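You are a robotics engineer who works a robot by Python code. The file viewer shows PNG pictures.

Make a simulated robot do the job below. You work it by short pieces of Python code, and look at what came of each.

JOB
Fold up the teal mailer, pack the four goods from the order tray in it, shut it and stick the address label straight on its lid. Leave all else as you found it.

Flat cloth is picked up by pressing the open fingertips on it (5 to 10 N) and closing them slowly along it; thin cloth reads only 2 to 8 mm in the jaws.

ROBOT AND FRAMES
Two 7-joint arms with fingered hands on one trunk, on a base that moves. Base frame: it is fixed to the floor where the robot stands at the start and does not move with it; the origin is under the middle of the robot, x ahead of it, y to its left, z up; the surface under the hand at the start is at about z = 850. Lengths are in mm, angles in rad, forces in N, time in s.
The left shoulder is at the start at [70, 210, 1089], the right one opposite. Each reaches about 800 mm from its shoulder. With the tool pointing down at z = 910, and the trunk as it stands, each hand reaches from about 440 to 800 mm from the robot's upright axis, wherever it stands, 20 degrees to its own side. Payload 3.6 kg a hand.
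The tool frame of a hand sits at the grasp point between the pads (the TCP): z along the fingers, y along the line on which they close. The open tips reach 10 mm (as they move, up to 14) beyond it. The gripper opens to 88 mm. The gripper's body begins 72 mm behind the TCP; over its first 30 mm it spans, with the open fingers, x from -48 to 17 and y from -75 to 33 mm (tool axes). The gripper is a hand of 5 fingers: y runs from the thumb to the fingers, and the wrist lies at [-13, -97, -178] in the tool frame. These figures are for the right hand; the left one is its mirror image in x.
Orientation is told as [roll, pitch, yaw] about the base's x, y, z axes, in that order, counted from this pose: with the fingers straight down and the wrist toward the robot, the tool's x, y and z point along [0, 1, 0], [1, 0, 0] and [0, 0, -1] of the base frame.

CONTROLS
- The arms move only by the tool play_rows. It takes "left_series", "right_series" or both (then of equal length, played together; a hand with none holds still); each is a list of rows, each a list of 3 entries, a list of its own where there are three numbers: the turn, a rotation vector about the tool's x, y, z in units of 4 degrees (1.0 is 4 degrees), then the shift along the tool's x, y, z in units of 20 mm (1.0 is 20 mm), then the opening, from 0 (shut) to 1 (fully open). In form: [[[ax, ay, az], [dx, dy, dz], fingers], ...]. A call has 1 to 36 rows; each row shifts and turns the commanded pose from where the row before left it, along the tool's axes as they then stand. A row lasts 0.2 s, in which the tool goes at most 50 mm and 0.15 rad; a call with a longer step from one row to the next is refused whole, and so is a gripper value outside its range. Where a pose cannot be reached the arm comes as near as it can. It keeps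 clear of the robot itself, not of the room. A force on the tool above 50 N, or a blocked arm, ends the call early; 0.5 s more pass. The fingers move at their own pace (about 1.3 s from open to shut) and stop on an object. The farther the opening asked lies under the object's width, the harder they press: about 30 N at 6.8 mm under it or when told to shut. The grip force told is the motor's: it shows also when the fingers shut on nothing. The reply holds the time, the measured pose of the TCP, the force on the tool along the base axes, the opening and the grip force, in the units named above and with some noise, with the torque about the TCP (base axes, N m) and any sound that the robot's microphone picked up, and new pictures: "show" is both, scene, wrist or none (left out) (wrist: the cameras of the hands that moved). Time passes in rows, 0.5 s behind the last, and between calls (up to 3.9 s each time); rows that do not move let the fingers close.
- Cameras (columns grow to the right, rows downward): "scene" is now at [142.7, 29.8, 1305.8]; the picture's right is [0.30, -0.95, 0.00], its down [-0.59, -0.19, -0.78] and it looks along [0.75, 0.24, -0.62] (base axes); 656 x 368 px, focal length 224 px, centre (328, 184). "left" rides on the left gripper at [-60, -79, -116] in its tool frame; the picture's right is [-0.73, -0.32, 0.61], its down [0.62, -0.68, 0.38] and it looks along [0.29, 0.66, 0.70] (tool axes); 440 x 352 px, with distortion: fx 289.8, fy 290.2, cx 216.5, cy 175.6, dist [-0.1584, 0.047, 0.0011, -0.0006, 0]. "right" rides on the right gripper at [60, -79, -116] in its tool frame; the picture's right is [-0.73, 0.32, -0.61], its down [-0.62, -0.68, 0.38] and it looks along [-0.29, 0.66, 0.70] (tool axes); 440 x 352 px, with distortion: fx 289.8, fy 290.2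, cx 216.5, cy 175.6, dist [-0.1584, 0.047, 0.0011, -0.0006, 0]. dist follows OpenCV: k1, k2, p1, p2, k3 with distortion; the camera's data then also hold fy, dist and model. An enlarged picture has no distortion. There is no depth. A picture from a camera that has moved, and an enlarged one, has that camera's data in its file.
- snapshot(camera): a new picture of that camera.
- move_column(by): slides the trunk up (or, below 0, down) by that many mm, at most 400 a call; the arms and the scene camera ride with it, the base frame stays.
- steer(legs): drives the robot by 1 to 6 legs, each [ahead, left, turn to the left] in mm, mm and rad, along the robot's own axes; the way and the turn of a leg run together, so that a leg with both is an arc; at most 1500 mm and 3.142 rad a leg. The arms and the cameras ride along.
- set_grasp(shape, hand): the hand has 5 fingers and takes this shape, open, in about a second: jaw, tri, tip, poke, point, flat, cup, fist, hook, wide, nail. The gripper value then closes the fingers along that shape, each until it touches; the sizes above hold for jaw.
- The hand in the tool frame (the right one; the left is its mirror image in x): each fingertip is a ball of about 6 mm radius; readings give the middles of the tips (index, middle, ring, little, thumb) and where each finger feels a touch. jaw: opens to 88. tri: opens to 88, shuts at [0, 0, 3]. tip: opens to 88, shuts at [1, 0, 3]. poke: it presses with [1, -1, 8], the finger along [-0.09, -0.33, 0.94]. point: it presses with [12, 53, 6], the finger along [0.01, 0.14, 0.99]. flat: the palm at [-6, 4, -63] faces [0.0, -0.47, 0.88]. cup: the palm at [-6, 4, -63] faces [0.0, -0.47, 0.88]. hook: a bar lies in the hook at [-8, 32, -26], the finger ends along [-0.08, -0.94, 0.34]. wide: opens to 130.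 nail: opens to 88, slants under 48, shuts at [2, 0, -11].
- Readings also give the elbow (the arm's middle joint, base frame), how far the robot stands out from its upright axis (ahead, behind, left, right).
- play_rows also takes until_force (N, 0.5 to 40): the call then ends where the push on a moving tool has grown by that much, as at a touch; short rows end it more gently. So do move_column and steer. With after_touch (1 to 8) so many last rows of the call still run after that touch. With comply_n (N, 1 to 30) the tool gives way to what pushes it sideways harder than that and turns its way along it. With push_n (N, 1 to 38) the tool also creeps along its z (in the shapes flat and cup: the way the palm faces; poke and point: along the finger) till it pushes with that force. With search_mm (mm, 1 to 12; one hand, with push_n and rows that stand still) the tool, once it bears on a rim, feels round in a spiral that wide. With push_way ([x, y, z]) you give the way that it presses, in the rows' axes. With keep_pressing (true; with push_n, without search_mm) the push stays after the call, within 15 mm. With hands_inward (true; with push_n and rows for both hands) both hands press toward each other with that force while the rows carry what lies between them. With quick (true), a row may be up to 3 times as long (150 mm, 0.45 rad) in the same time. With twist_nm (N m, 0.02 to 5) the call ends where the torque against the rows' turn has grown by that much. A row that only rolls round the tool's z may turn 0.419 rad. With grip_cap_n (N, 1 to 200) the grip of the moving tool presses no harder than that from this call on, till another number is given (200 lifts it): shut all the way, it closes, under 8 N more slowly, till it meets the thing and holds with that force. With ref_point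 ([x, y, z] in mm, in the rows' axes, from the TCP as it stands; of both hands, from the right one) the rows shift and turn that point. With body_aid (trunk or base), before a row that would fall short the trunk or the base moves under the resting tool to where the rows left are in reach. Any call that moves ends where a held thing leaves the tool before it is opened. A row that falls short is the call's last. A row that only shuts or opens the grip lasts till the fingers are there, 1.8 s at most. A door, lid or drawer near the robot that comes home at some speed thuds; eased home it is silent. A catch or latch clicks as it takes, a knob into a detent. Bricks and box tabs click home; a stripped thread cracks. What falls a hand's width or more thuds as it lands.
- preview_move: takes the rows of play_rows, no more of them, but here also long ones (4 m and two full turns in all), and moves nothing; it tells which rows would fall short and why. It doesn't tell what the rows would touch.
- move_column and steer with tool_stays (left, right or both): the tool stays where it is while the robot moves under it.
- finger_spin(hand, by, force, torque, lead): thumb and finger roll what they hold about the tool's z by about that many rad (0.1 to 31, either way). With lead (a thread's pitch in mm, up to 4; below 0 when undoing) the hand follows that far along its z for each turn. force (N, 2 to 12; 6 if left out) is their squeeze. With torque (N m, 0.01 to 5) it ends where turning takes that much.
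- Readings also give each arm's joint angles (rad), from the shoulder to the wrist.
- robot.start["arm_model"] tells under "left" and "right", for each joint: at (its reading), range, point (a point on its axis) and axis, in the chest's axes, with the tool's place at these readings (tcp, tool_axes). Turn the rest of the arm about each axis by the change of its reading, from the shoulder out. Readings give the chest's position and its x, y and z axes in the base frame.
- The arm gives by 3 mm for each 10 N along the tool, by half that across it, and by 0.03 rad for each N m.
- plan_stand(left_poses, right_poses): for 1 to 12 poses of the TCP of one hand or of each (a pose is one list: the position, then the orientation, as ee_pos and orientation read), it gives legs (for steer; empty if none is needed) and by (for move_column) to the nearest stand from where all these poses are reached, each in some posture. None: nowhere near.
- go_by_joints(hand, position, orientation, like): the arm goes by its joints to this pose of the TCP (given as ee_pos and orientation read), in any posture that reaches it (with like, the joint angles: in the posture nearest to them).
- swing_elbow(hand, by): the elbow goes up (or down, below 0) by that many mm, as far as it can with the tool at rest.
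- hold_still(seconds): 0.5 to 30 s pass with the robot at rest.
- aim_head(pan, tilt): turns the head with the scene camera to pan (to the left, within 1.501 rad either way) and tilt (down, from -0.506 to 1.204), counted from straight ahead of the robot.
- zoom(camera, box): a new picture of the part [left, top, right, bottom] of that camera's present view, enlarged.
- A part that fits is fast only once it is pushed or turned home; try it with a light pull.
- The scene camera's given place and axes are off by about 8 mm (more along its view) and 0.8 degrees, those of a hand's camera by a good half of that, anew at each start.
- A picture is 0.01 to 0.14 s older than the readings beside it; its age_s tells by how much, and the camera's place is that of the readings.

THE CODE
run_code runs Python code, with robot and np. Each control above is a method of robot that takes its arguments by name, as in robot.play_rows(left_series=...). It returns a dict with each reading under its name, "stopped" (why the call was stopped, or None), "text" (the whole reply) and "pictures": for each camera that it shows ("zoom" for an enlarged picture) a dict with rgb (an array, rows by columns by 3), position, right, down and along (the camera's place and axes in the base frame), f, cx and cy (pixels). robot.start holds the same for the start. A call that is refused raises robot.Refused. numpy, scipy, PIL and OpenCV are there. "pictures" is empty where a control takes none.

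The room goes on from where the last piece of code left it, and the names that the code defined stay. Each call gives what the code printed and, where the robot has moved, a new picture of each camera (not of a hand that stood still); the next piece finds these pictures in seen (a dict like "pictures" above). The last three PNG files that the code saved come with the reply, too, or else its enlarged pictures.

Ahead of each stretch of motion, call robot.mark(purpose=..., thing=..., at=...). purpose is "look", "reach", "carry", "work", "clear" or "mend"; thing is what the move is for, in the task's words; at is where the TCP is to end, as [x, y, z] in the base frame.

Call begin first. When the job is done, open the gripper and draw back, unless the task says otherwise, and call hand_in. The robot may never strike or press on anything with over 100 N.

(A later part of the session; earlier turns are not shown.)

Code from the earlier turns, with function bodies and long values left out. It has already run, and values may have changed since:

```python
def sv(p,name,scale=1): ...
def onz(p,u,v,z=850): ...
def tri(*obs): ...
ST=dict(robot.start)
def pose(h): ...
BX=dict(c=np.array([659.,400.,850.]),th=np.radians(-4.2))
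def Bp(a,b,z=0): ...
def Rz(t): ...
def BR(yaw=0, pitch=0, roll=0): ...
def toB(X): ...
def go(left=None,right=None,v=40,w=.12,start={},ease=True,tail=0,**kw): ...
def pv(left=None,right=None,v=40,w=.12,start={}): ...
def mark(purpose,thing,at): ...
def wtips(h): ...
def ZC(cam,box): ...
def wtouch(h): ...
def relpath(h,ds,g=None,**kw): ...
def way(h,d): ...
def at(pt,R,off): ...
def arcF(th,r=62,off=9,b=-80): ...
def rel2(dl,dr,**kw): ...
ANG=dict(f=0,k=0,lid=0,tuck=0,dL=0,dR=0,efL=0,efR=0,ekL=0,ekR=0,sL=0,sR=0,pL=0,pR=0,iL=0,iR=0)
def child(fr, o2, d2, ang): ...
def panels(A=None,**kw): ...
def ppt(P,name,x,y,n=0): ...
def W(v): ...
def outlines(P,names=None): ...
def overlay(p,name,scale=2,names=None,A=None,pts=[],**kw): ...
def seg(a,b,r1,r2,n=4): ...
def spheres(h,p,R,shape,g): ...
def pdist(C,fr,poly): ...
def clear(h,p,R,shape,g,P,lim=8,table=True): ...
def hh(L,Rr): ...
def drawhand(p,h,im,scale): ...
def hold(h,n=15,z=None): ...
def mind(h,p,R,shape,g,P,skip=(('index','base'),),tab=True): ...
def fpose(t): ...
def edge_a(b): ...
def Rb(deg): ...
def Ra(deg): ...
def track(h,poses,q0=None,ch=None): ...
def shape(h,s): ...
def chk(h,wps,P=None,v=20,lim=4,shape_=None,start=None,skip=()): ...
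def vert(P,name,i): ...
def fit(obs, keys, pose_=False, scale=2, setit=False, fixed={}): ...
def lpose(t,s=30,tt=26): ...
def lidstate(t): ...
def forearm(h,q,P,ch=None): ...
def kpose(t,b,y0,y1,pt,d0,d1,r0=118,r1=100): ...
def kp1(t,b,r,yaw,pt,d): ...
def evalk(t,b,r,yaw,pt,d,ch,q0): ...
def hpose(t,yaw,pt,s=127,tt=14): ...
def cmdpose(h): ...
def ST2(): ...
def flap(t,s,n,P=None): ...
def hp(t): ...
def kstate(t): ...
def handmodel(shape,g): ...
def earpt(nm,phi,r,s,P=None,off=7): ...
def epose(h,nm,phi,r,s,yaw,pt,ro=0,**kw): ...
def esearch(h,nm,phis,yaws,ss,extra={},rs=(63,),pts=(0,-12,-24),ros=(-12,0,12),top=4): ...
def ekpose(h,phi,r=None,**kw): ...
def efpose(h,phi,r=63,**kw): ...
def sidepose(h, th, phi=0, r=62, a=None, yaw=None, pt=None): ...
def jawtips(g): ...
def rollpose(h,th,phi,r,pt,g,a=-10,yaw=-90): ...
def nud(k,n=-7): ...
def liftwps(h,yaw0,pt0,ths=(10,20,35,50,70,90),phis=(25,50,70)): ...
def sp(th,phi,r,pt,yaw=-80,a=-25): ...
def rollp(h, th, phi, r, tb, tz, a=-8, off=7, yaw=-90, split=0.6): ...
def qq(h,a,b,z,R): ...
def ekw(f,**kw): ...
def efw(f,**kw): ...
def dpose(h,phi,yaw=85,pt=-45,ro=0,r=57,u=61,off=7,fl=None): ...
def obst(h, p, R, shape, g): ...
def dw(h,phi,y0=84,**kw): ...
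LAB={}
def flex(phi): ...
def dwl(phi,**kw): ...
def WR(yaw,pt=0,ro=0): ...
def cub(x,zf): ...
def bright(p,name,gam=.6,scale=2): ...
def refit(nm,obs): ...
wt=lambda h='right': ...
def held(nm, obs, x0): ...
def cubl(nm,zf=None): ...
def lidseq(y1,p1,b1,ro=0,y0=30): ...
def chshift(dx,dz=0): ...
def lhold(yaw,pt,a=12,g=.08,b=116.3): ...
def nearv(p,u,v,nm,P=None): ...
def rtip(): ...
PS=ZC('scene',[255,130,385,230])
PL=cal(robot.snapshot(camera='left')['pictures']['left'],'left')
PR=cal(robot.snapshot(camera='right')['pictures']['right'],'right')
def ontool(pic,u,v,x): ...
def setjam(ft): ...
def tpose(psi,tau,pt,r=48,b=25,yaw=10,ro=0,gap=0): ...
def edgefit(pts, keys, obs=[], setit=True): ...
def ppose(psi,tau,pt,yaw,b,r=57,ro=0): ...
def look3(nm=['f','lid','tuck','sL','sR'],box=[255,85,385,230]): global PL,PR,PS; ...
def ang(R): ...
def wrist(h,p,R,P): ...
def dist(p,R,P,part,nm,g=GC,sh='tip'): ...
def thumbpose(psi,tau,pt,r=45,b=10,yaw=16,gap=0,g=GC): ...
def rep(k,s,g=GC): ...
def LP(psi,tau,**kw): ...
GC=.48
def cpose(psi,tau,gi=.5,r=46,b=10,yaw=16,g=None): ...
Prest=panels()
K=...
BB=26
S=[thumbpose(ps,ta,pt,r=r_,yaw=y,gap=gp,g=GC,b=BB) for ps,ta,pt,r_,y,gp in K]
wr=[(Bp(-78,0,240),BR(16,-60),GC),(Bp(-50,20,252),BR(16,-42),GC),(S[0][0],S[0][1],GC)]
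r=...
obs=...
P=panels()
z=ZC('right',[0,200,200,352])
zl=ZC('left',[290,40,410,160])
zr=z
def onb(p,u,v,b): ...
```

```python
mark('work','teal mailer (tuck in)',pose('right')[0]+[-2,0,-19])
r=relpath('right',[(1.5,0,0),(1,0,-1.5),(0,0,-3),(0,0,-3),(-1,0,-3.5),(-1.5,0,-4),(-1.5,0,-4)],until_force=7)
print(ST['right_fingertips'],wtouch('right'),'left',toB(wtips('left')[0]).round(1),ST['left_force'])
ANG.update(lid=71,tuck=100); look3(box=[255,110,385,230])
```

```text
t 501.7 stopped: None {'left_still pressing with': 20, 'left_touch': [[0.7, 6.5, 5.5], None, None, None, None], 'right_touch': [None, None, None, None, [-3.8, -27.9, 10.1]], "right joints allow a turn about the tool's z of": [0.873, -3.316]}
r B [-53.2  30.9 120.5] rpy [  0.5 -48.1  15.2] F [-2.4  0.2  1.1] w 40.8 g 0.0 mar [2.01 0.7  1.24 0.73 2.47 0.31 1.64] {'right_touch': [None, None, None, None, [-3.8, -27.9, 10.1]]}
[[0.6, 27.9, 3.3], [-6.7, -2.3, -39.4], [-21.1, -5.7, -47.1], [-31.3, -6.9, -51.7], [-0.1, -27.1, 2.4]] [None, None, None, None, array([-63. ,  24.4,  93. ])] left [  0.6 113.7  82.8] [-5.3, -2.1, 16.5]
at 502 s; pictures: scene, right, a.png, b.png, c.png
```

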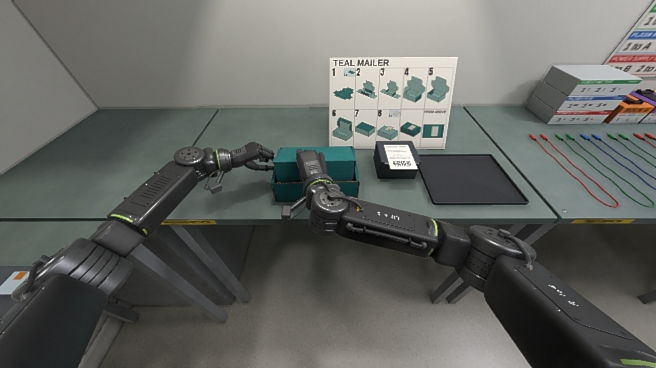

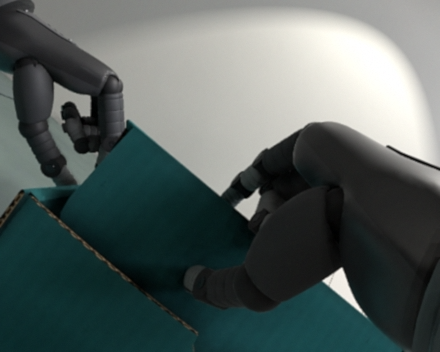

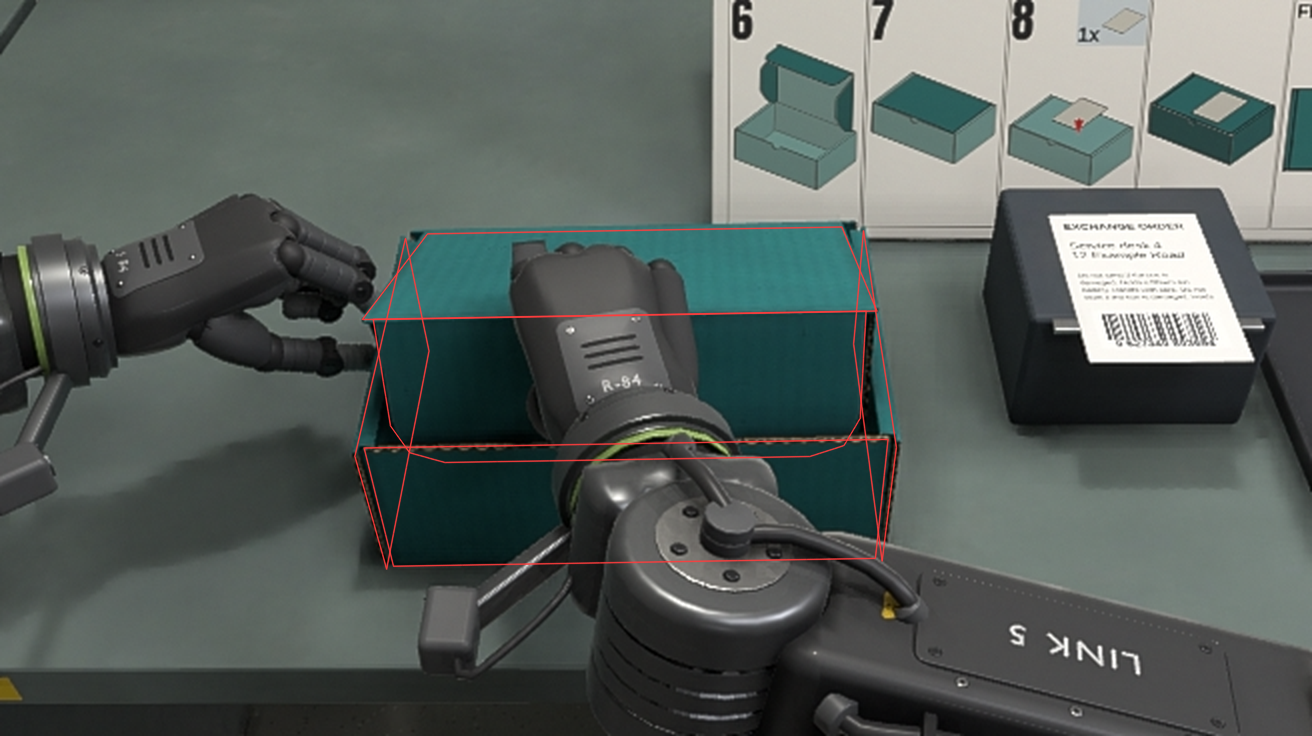

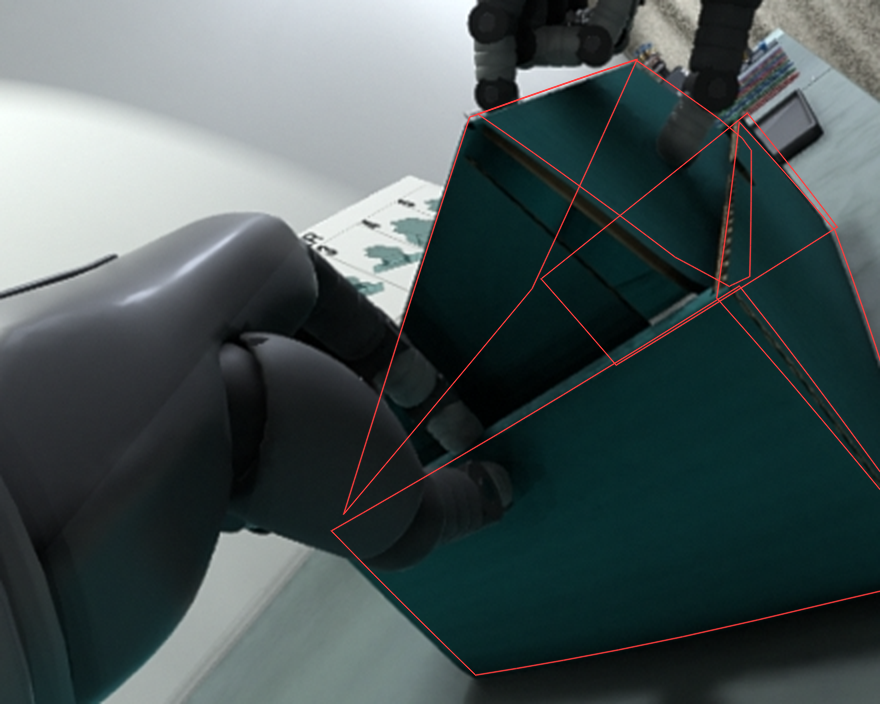

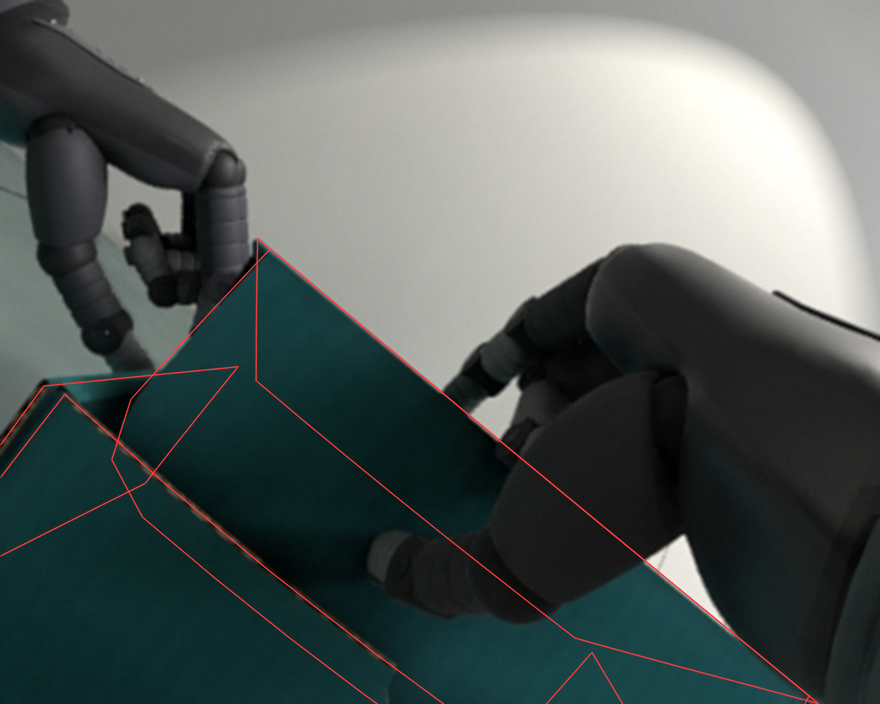

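```python
edgefit([(PL,600,213,'tuck',6,7)],['lid','tuck'],obs=[(PL,470,116,'lid',2),(PR,257,240,'lid',2),(PS,363,320,'lid',2),(PS,877,311,'lid',1)])
p,R=pose('right'); it=toB(wtips('right')[0]); fr=panels()['lid'][0]; print('index u,b,off',[(round((it-fr[0])@fr[i],1)) for i in(1,2,3)],it)
def LP(psi,tau,k=87,**kw): return panels(k=k,lid=180-k-psi,tuck=tau,**kw)
def ipose(psi,tau,pt,u=133,b=30,yaw=16,gap=0,g=GC):
    P=LP(psi,tau); R=BR(yaw,pt); fr=P['lid'][0]; sg=np.sign(fr[2][1])
    return at(W(ppt(P,'lid',u,b*sg,-7.1-gap)),R,[.6,6.8+44*g,3.3]),R,P
K=[(21,100,-42,135,32,18,.48),(16,97,-33,134,30,22,.48),(10,93,-29,133,28,25,.5),(4,90,-27,133,27,26,.5),(-1.5,88,-27,133,27,26,.5)]
S=[ipose(ps,ta,pt,u,b,y,0,g) for ps,ta,pt,u,b,y,g in K]
for k,s in zip(K,S): print(k,toB(s[0]).round(1),clear('right',s[0],s[1],'tip',k[-1],s[2],lim=7))
print(toB(p).round(1),track('right',[(s[0],s[1]) for s in S])[0]); pv(right=[(s[0],s[1],k[-1]) for k,s in zip(K,S)])
```

```text
{'lid': np.float64(71.1), 'tuck': np.float64(103.7)} [ 0.   0.1  0.3 -0.2 -0.4 -0.4 -0.1 -0.2  0.1]
index u,b,off [np.float64(129.5), np.float64(37.1), np.float64(-11.2)] [-33.05  37.06 139.06]
(21, 100, -42, 135, 32, 18, 0.48) [-64.8  24.3 117.1] [('index', 'lid', 0), ('index', 'tuck', 5), ('index2', 'lid', 6), ('index2', 'tuck', 6)]
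(16, 97, -33, 134, 30, 22, 0.48) [-69.7  20.  109.6] [('index', 'lid', 0)]
(10, 93, -29, 133, 28, 25, 0.5) [-73.4  16.1  97.3] [('index', 'lid', 0)]
(4, 90, -27, 133, 27, 26, 0.5) [-76.   14.6  84.5] [('index', 'lid', 0)]
(-1.5, 88, -27, 133, 27, 26, 0.5) [-76.9  14.6  71.8] [('index', 'lid', 0)]
[-53.2  30.9 120.5] [(0.32, 6, 0, 0.0), (0.32, 6, 0, 0.0), (0.36, 6, 0, 0.0), (0.38, 6, 0, 0.0), (0.4, 6, 0, 0.0)]
5 rows: every row is in reach
right fingertips at the last pose, as now bent (base frame): [[545.0, 255.0, 928.0], [505.0, 229.0, 954.0], [506.0, 214.0, 959.0], [507.0, 204.0, 963.0], [501.0, 235.0, 906.0]]
at 502 s; pictures: scene
```

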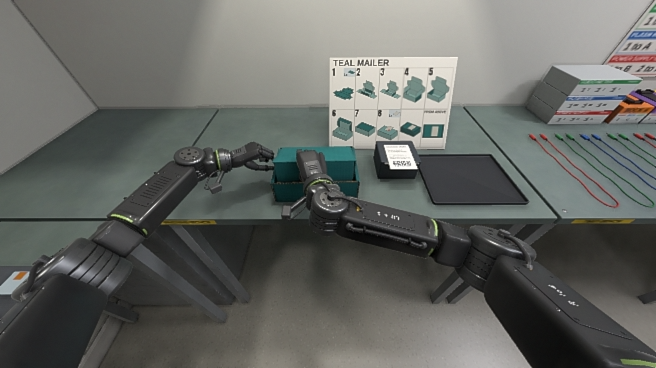

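```python
K=[(21.5,100,-43,131,36,17,.48),(16,97,-34,131,36,21,.48),(10,93,-30,131,36,24,.5),(4,90,-28,131,36,25,.5),(-2.5,88,-28,131,36,25,.5)]
S=[ipose(ps,ta,pt,u,b,y,0,g) for ps,ta,pt,u,b,y,g in K]
for k,s in zip(K,S): print(k,toB(s[0]).round(1),clear('right',s[0],s[1],'tip',k[-1],s[2],lim=5),hh((*pose('left'),'tip',.08),(s[0],s[1],'tip',.5)))
mark('work','teal mailer (shut the lid)',S[1][0])
r=go(right=[(s[0],s[1],k[-1]) for k,s in zip(K[:2],S[:2])],v=7,w=.07)
print(wtouch('right'),'left',toB(wtips('left')[0]).round(1),ST['left_force'])
mark('clear','teal mailer',Bp(0,160,120))
r=relpath('left',[(0,0,6),(0,0,7),(0,0,6),(0,7,7),(0,18,12),(0,12,8)])
ANG.update(k=87,lid=77,tuck=97); look3(box=[255,110,385,230])
```

```text
(21.5, 100, -43, 131, 36, 17, 0.48) [-60.4  28.8 116.3] [('thumb', 'tuck', 4), ('index', 'lid', 0)] (83, 'index2', 'index')
(16, 97, -34, 131, 36, 21, 0.48) [-66.7  26.5 108.4] [('index', 'lid', 0)] (84, 'index2', 'index')
(10, 93, -30, 131, 36, 24, 0.5) [-71.5  24.6  96.5] [('index', 'lid', 0)] (85, 'index', 'index')
(4, 90, -28, 131, 36, 25, 0.5) [-74.   24.1  83.9] [('index', 'lid', 0)] (83, 'index', 'index')
(-2.5, 88, -28, 131, 36, 25, 0.5) [-75.   24.1  69.1] [('index', 'lid', 0)] (83, 'index', 'index')
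t 503.5 stopped: None {'left_still pressing with': 20, 'left_touch': [[0.6, 11.8, 5.9], None, None, None, None], 'right_touch': [[0.3, 23.7, 5.0], None, None, None, None], "right joints allow a turn about the tool's z of": [0.698, -1.222]}
r B [-66.5  26.5 106.6] rpy [  0.1 -34.1  20.9] F [0.8 0.7 2.8] w 43.1 g 0.0 mar [1.92 0.75 1.24 0.68 2.86 0.31 1.81] {'right_touch': [[0.3, 23.7, 5.0], None, None, None, None]}
[array([-45.7,  34.7, 115.8]), None, None, None, None] left [  4.4 112.8  81.7] [-1.3, 0.5, 22.5]
t 505.6 stopped: None {'right_touch': [[0.8, 22.8, 6.6], None, None, None, None], "left joints allow a turn about the tool's z of": [0.349, -0.698]}
l B [  3.2 162.2 113.5] rpy [  0.1 -42.2 -65.8] F [-0.2 -0.5  0.1] w 4.5 g 0.1 mar [2.   1.14 1.74 1.04 0.5  0.41 1.6 ] {}
at 506 s; pictures: scene, right, left, a.png, b.png, c.png
```

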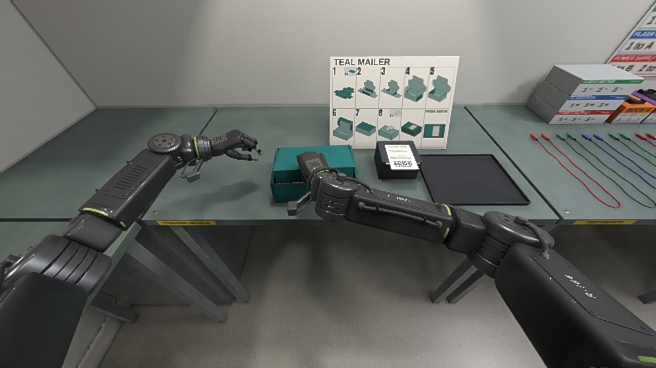

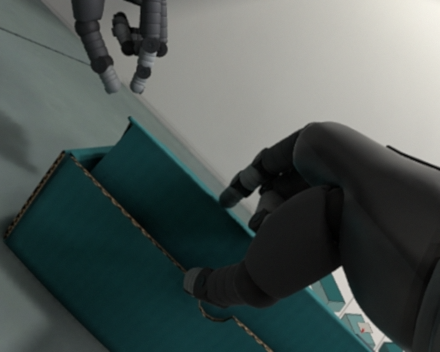

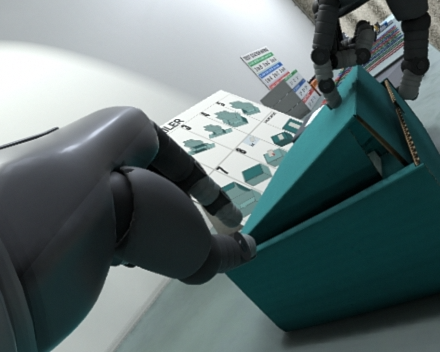

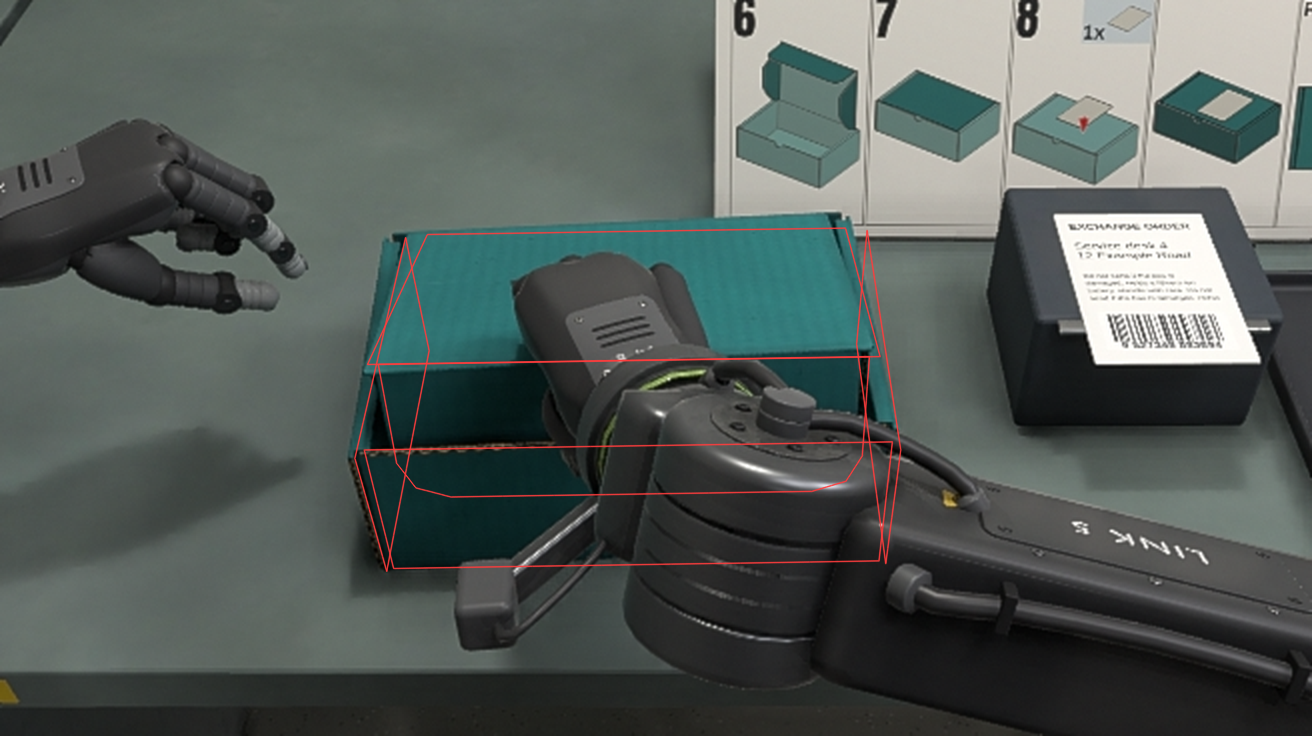

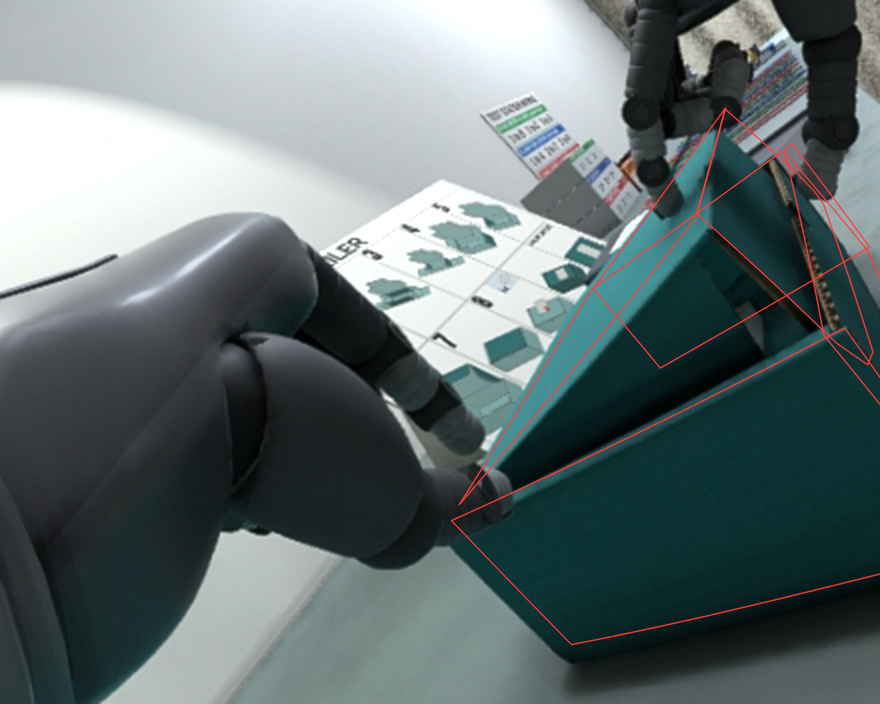

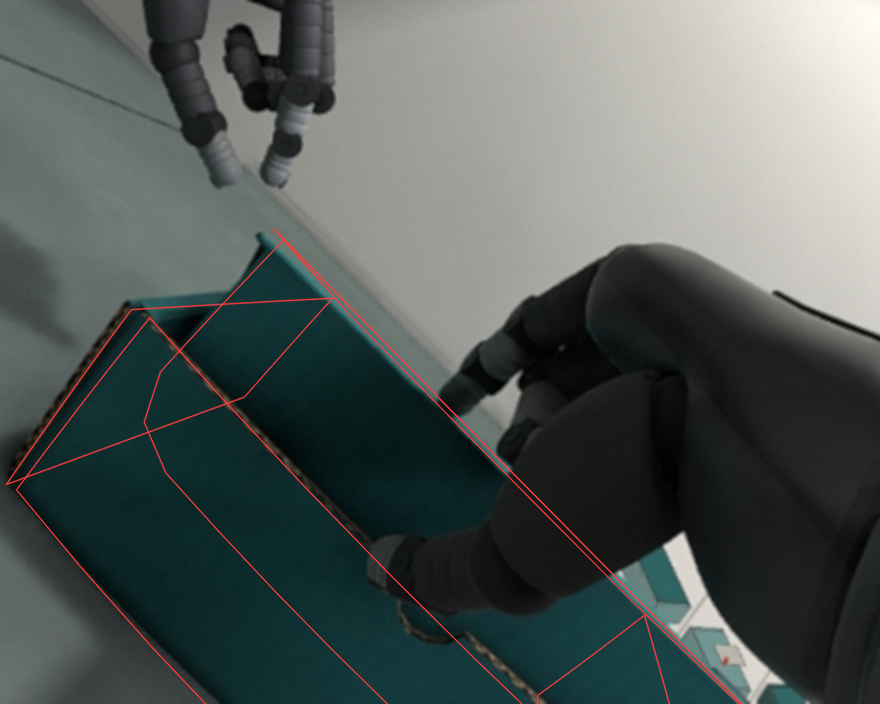

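```python
obs=[(PS,361,452,'f',1),(PS,350,459,'sL',2),(PS,380,572,'sL',3),(PS,385,240,'sL',1),(PS,848,217,'sR',2),(PS,364,373,'lid',2),(PS,872,351,'lid',1),(PS,402,234,'lid',3),(PS,828,213,'lid',0),(PL,570,662,'sL',0),(PL,845,330,'sL',2),(PL,708,222,'lid',2),(PL,716,131,'lid',1),(PR,261,236,'lid',2),(PR,128,303,'sL',2),(PR,7,480,'sL',3)]
fit(obs,['lid','k','f'],pose_=True,setit=True)
it=toB(wtips('right')[0]); fr=panels()['lid'][0]; u0,b0,o0=[(it-fr[0])@fr[i] for i in(1,2,3)]; print('index',u0,b0,o0,it,ang(pose('right')[1]))
K=[(10,93,-31,u0,it[1],21,.5),(4,90,-29,u0,it[1],22,.5),(-3.5,88,-29,u0,it[1],22,.5)]
S=[ipose(ps,ta,pt,u,b,y,0,g) for ps,ta,pt,u,b,y,g in K]
for k,s in zip(K,S): print(np.round(k,1),toB(s[0]).round(1),clear('right',s[0],s[1],'tip',k[-1],s[2],lim=5))
mark('work','teal mailer (shut the lid)',S[-1][0])
r=go(right=[(s[0],s[1],k[-1]) for k,s in zip(K,S)],v=4.5,w=.07,until_force=9,ease=False)
print(r['text'][-500:]); print(wtouch('right'),toB(wtips('right')[0]))
ANG.update(lid=180-ANG['k'],tuck=90); look3(box=[255,110,385,230])
```

```text
{'lid': 79.3, 'k': 86.6, 'f': 92.1} pose [5.29 5.34 2.88] res mm [0.6 0.6 1.6 1.4 0.9 0.3 1.1 3.5 1.9 1.6 0.5 2.7 2.4 1.3 0.8 1.5]
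index 133.38772503568254 33.66227619282795 -6.9139994822173625 [-46.75  33.66 117.49] (18.1, -34.0)
[ 10.   93.  -31.  133.4  33.7  21.    0.5] [-74.2  23.6  96.4] [('index', 'lid', 0)]
[  4.   90.  -29.  133.4  33.7  22.    0.5] [-76.8  23.1  83.6] [('index', 'lid', 0)]
[ -3.5  88.  -29.  133.4  33.7  22.    0.5] [-77.8  23.1  66.2] [('index', 'lid', 0)]
t 508.2 stopped: None {'right_touch': [[0.6, 30.0, 8.8], None, None, None, None], "right joints allow a turn about the tool's z of": [0.524, -1.222]}
r B [-78.4  23.5  68.4] rpy [ -0.  -29.3  22.1] F [-1.8 -1.1  5.9] w 44.3 g 0.1 mar [1.95 0.79 1.22 0.7  2.79 0.39 1.86] {'right_touch': [[0.6, 30.0, 8.8], None, None, None, None]}
ch: [[0.6, 30.0, 8.8], -, -, -, -]
right_joint angles: [1.016, 0.386, -1.344, 1.815, 0.077, -1.021, 1.141]
right_elbow: [268.0, -99.7, 1005.9]
right joints allow a turn about the tool's z of: [0.524, -1.222]
trunk travel left (down, up): [-693.0, 247.0]
robot x, y, heading: [-45.5, 211.3, -0.034]
stands out: [681.0, 267.0, 476.0, 360.0]
chest position: [-43.4, 210.3, 1157.4]
chest axes: [[0.9994, -0.0354, -0.0018], [0.0354, 0.9994, -0.0005], [0.0018, 0.0004, 1.0]]
head pan, tilt: [-0.002, 0.799]
[array([-50.4,  35.5,  75.4]), None, None, None, None] [-52.68  32.22  79.97]
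at 508 s; pictures: scene, right, a.png, b.png, c.png
```

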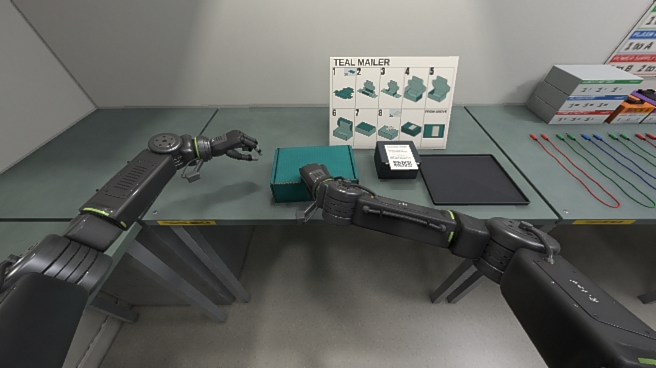

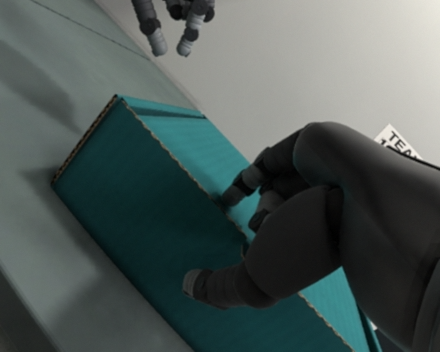

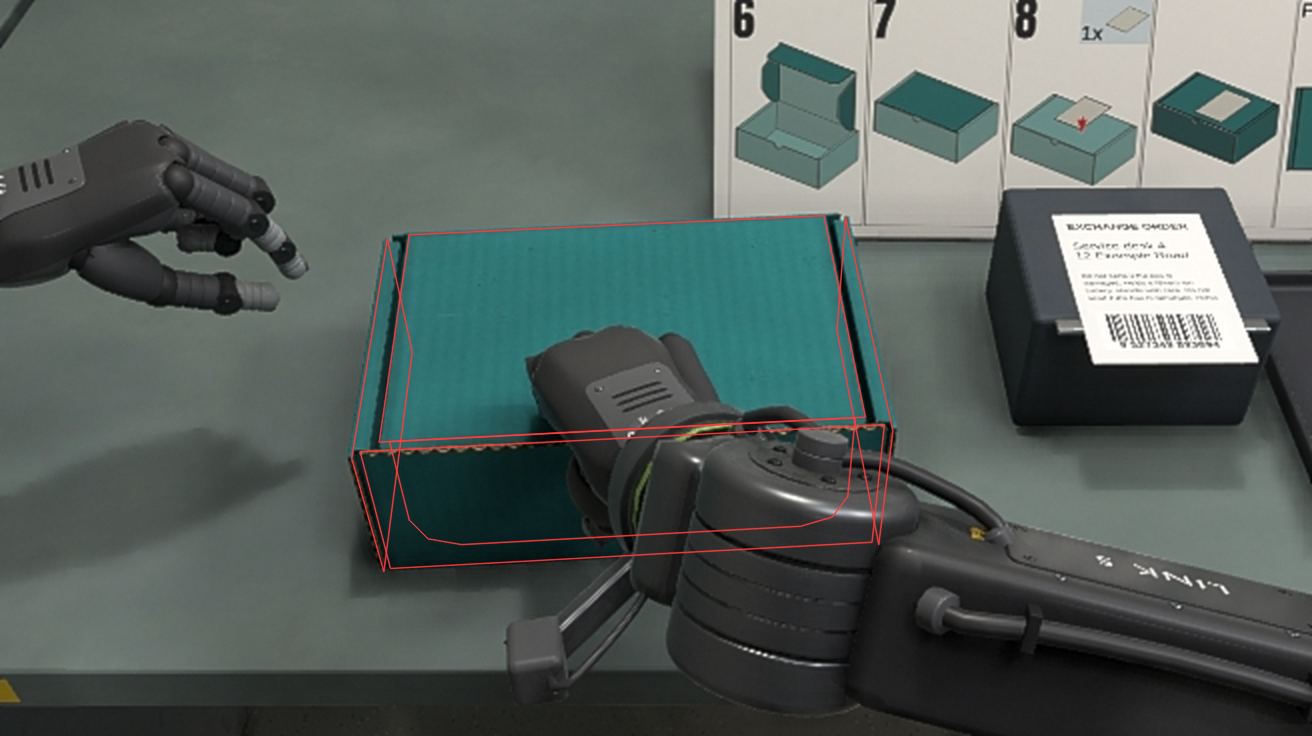

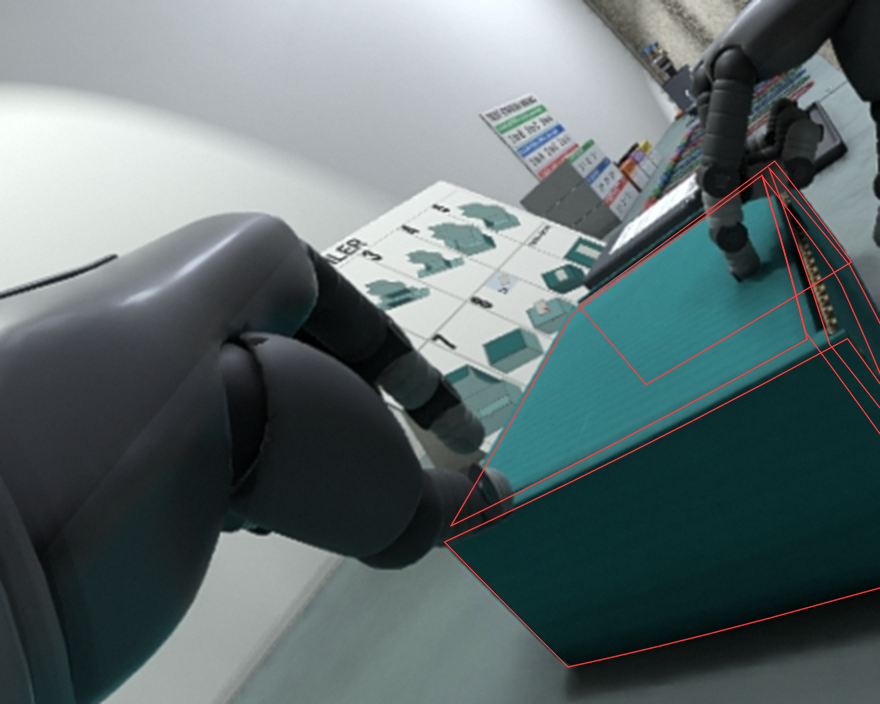

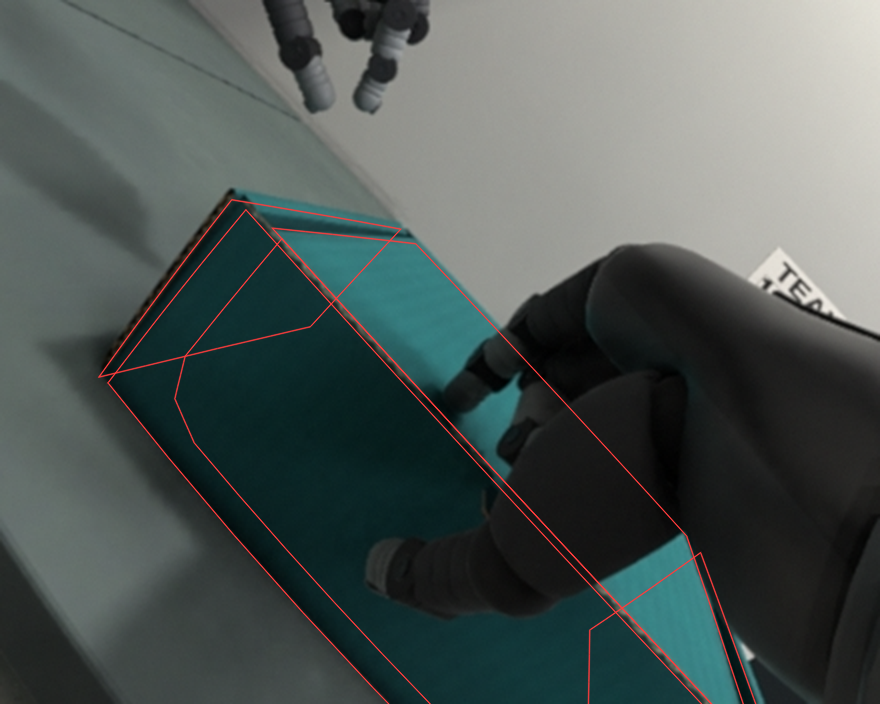

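```python
import cv2
LAB['s6']=ZC('scene',[372,135,428,180])
def quad(p,thr=None,name=None):
    g=cv2.cvtColor(p['rgb'],cv2.COLOR_RGB2GRAY).astype(np.float32)
    g4=cv2.resize(g,None,fx=3,fy=3,interpolation=cv2.INTER_CUBIC)
    t=thr or (np.percentile(g4,99)+70)/2
    m=(g4>t).astype(np.uint8); n,lab,st,ce=cv2.connectedComponentsWithStats(m)
    c=np.array(g4.shape[::-1])/2; best=max(range(1,n),key=lambda i:st[i,4]/(1+(np.linalg.norm(ce[i]-c)/200)**2))
    mm=cv2.morphologyEx((lab==best).astype(np.uint8),cv2.MORPH_CLOSE,np.ones((25,25),np.uint8)); 
    cs,_=cv2.findContours(mm,cv2.RETR_EXTERNAL,cv2.CHAIN_APPROX_NONE); mm=np.zeros_like(mm); cv2.drawContours(mm,[max(cs,key=cv2.contourArea)],-1,1,-1)
    mm=cv2.morphologyEx(mm,cv2.MORPH_OPEN,np.ones((31,31),np.uint8))
    cs,_=cv2.findContours(mm,cv2.RETR_EXTERNAL,cv2.CHAIN_APPROX_NONE); C=max(cs,key=cv2.contourArea)[:,0].astype(float)
    e=5
    while True:
        A=cv2.approxPolyDP(cv2.convexHull(C.astype(np.int32)),e,True)[:,0].astype(float)
        if len(A)<=4: break
        e+=2
    L=[]
    for i in range(4):
        a,b=A[i],A[(i+1)%4]; d=(b-a)/np.linalg.norm(b-a); t_=(C-a)@d/np.linalg.norm(b-a); o=np.abs((C-a)@np.array([-d[1],d[0]]))
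        Q=C[(t_>.15)&(t_<.85)&(o<25)]; v=cv2.fitLine(Q.astype(np.float32),cv2.DIST_HUBER,0,.01,.01).ravel(); L.append(v)
    V=[]
    for i in range(4):
        a,b=L[i-1],L[i]; s=np.linalg.solve(np.array([a[:2],-b[:2]]).T,b[2:]-a[2:]); V.append((a[2:]+s[0]*a[:2]+.5)/3-.5)
    V=np.array(V); top=V[np.argsort(V[:,1])[:2]]; bot=V[np.argsort(V[:,1])[2:]]
    return np.array([top[np.argmin(top[:,0])],top[np.argmax(top[:,0])],bot[np.argmax(bot[:,0])],bot[np.argmin(bot[:,0])]])
QL={}
for k in('s4','s5','s6'):
    QL[k]=quad(LAB[k]); print(k,(QL[k]*2).round(1),LAB[k]['position'].round(1))
sv(LAB['s6'],'a.png',2); sv(LAB['r2'],'b.png',2); sv(LAB['r1'],'c.png',2)
for i in range(4): print(tri((LAB['s4'],*QL['s4'][i]),(LAB['s6'],*QL['s6'][i])))
print(tri((LAB['s4'],*QL['s4'][2]),(LAB['r2'],249/2,185/2)),tri((LAB['s4'],*QL['s4'][1]),(LAB['r2'],492/2,39/2)))
```

```text
s4 [[440.  183.3]
 [739.7 183.3]
 [878.3 523.3]
 [536.1 523.3]] [ 207.1  204.4 1356. ]
s5 [[470.  184.4]
 [762.9 183. ]
 [884.7 480.7]
 [553.4 482.3]] [ 109.1  207.6 1354.7]
s6 [[403.6 164.2]
 [793.8 162.3]
 [954.  556. ]
 [514.6 557.8]] [ 105.7  207.4 1354.8]
(array([685.  ,   8.06, 924.29]), [0.06762116684735868, 0.06762116684725078])
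(array([679.58, -66.99, 925.71]), [0.0630363429740322, 0.06303634297397874])
(array([566.04, -61.96, 925.47]), [0.03869150893571483, 0.038691508935756465])
(array([570.54,  13.44, 924.48]), [0.07378798663279688, 0.07378798663283653])
(array([566.54, -62.28, 924.91]), [0.045592640170018205, 0.045592640169824505]) (array([680.7 , -67.61, 924.75]), [0.08248423507600659, 0.08248423507595479])
at 508 s; pictures: a.png, b.png, c.png
```

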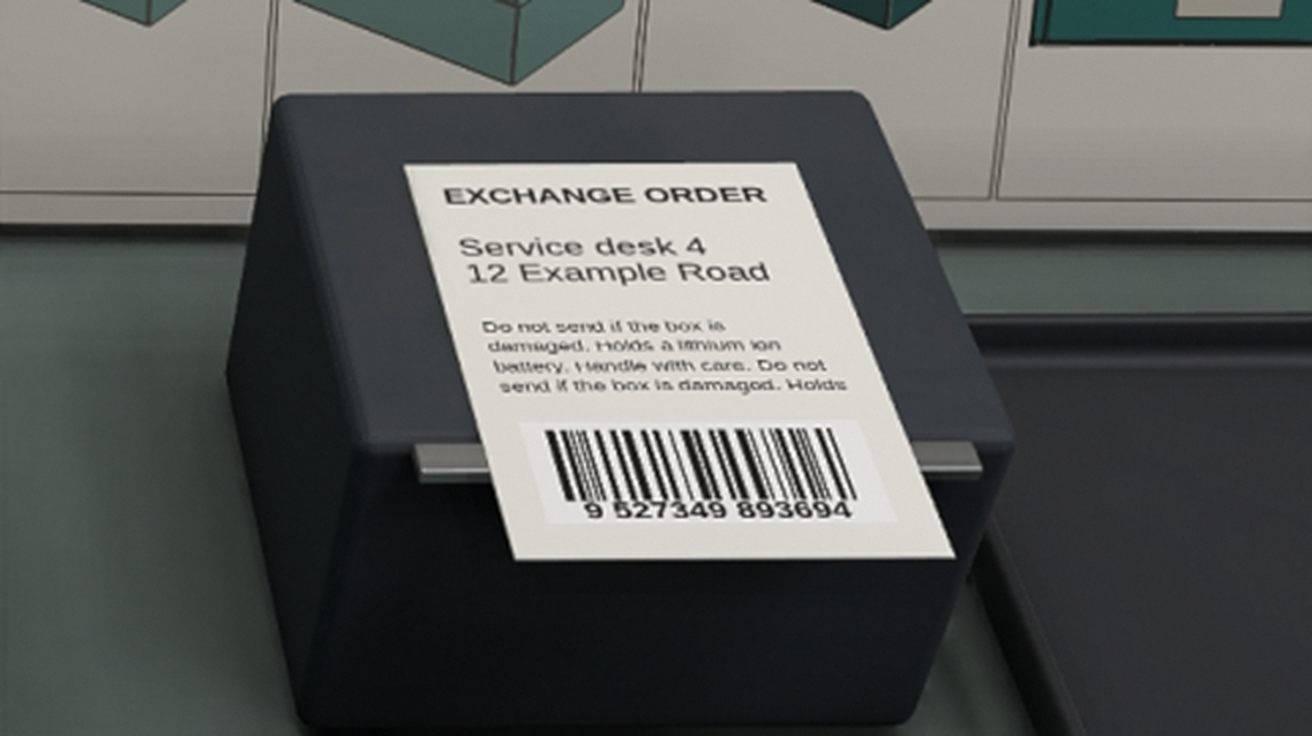

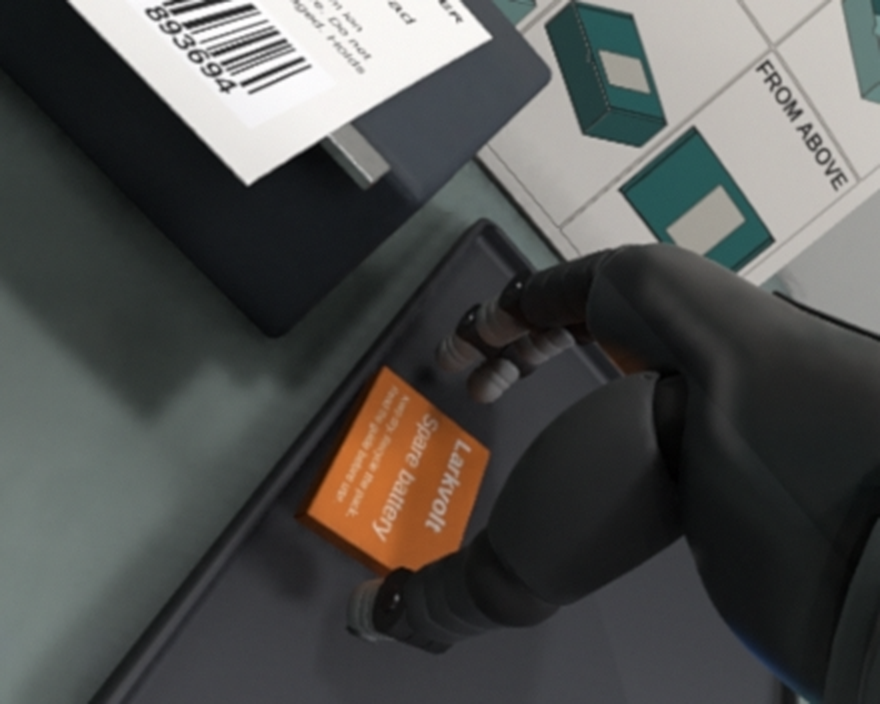

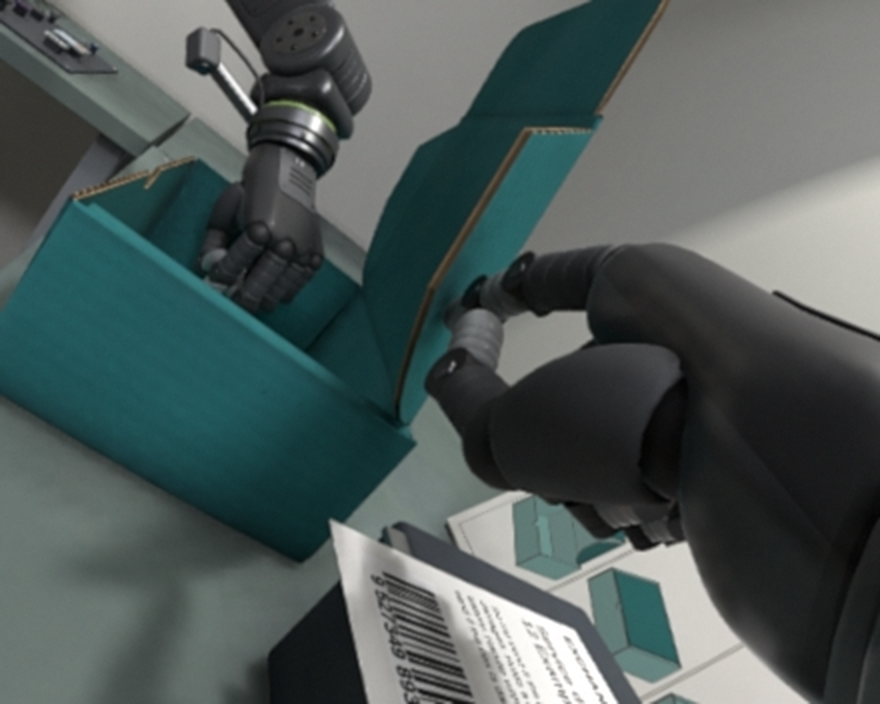

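```python
LC=np.array([onz(LAB['s6'],*QL['s6'][i],924.9) for i in range(4)]); print(LC.round(1))
LN=(LC[2]+LC[3])/2; LF=(LC[0]+LC[1])/2; LH=np.degrees(np.arctan2(*(LF-LN)[1::-1])); print(LN,LH,np.linalg.norm(LF-LN),np.linalg.norm(LC[2]-LC[3]))
print('bar',tri((LAB['s6'],982/2,470/2),(LAB['r2'],372/2,181/2)), 'body front top',onz(LAB['s6'],1012/2,447/2,922), 'bottom',onz(LAB['s6'],912/2,718/2,850))
w1=(Bp(-84,20,88),BR(21,-31),.5); w2=(Bp(-104,-5,122),BR(17,-42),.5)
print(clear('right',w2[0],w2[1],'tri',1.,panels(),lim=15))
mark('clear','teal mailer',w2[0])
r=go(right=[(pose('right')[0]+[0,0,10],),w1,w2],v=18)
shape('right','tri')
look3(box=[255,110,385,230])
```

```text
[[684.2   8.3 924.9]
 [680.7 -67.6 924.9]
 [566.7 -62.4 924.9]
 [570.1  13.6 924.9]]
[568.39 -24.4  924.9 ] -2.6366635365022235 114.19433316724097 75.99380174649482
bar (array([589.63, -74.96, 924.44]), [0.21903117564591074, 0.21903117564597527]) body front top [597.98 -83.82 922.  ] bottom [601.19 -86.36 850.  ]
[]
t 510.7 stopped: None {"right joints allow a turn about the tool's z of": [0.698, -3.491]}
r B [-103.3   -6.   121. ] rpy [ -0.2 -41.7  17. ] F [0.  0.5 0.4] w 42.8 g 0.0 mar [2.01 0.89 1.26 0.46 2.67 0.26 1.74] {}
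right tri None [[6.6, 48.8, 2.3], [-6.6, 46.9, 3.5], [-21.1, -5.7, -47.1], [-31.3, -6.9, -51.7], [0.0, -50.1, 0.8]] 79.3
at 513 s; pictures: scene, right, a.png, b.png, c.png
```

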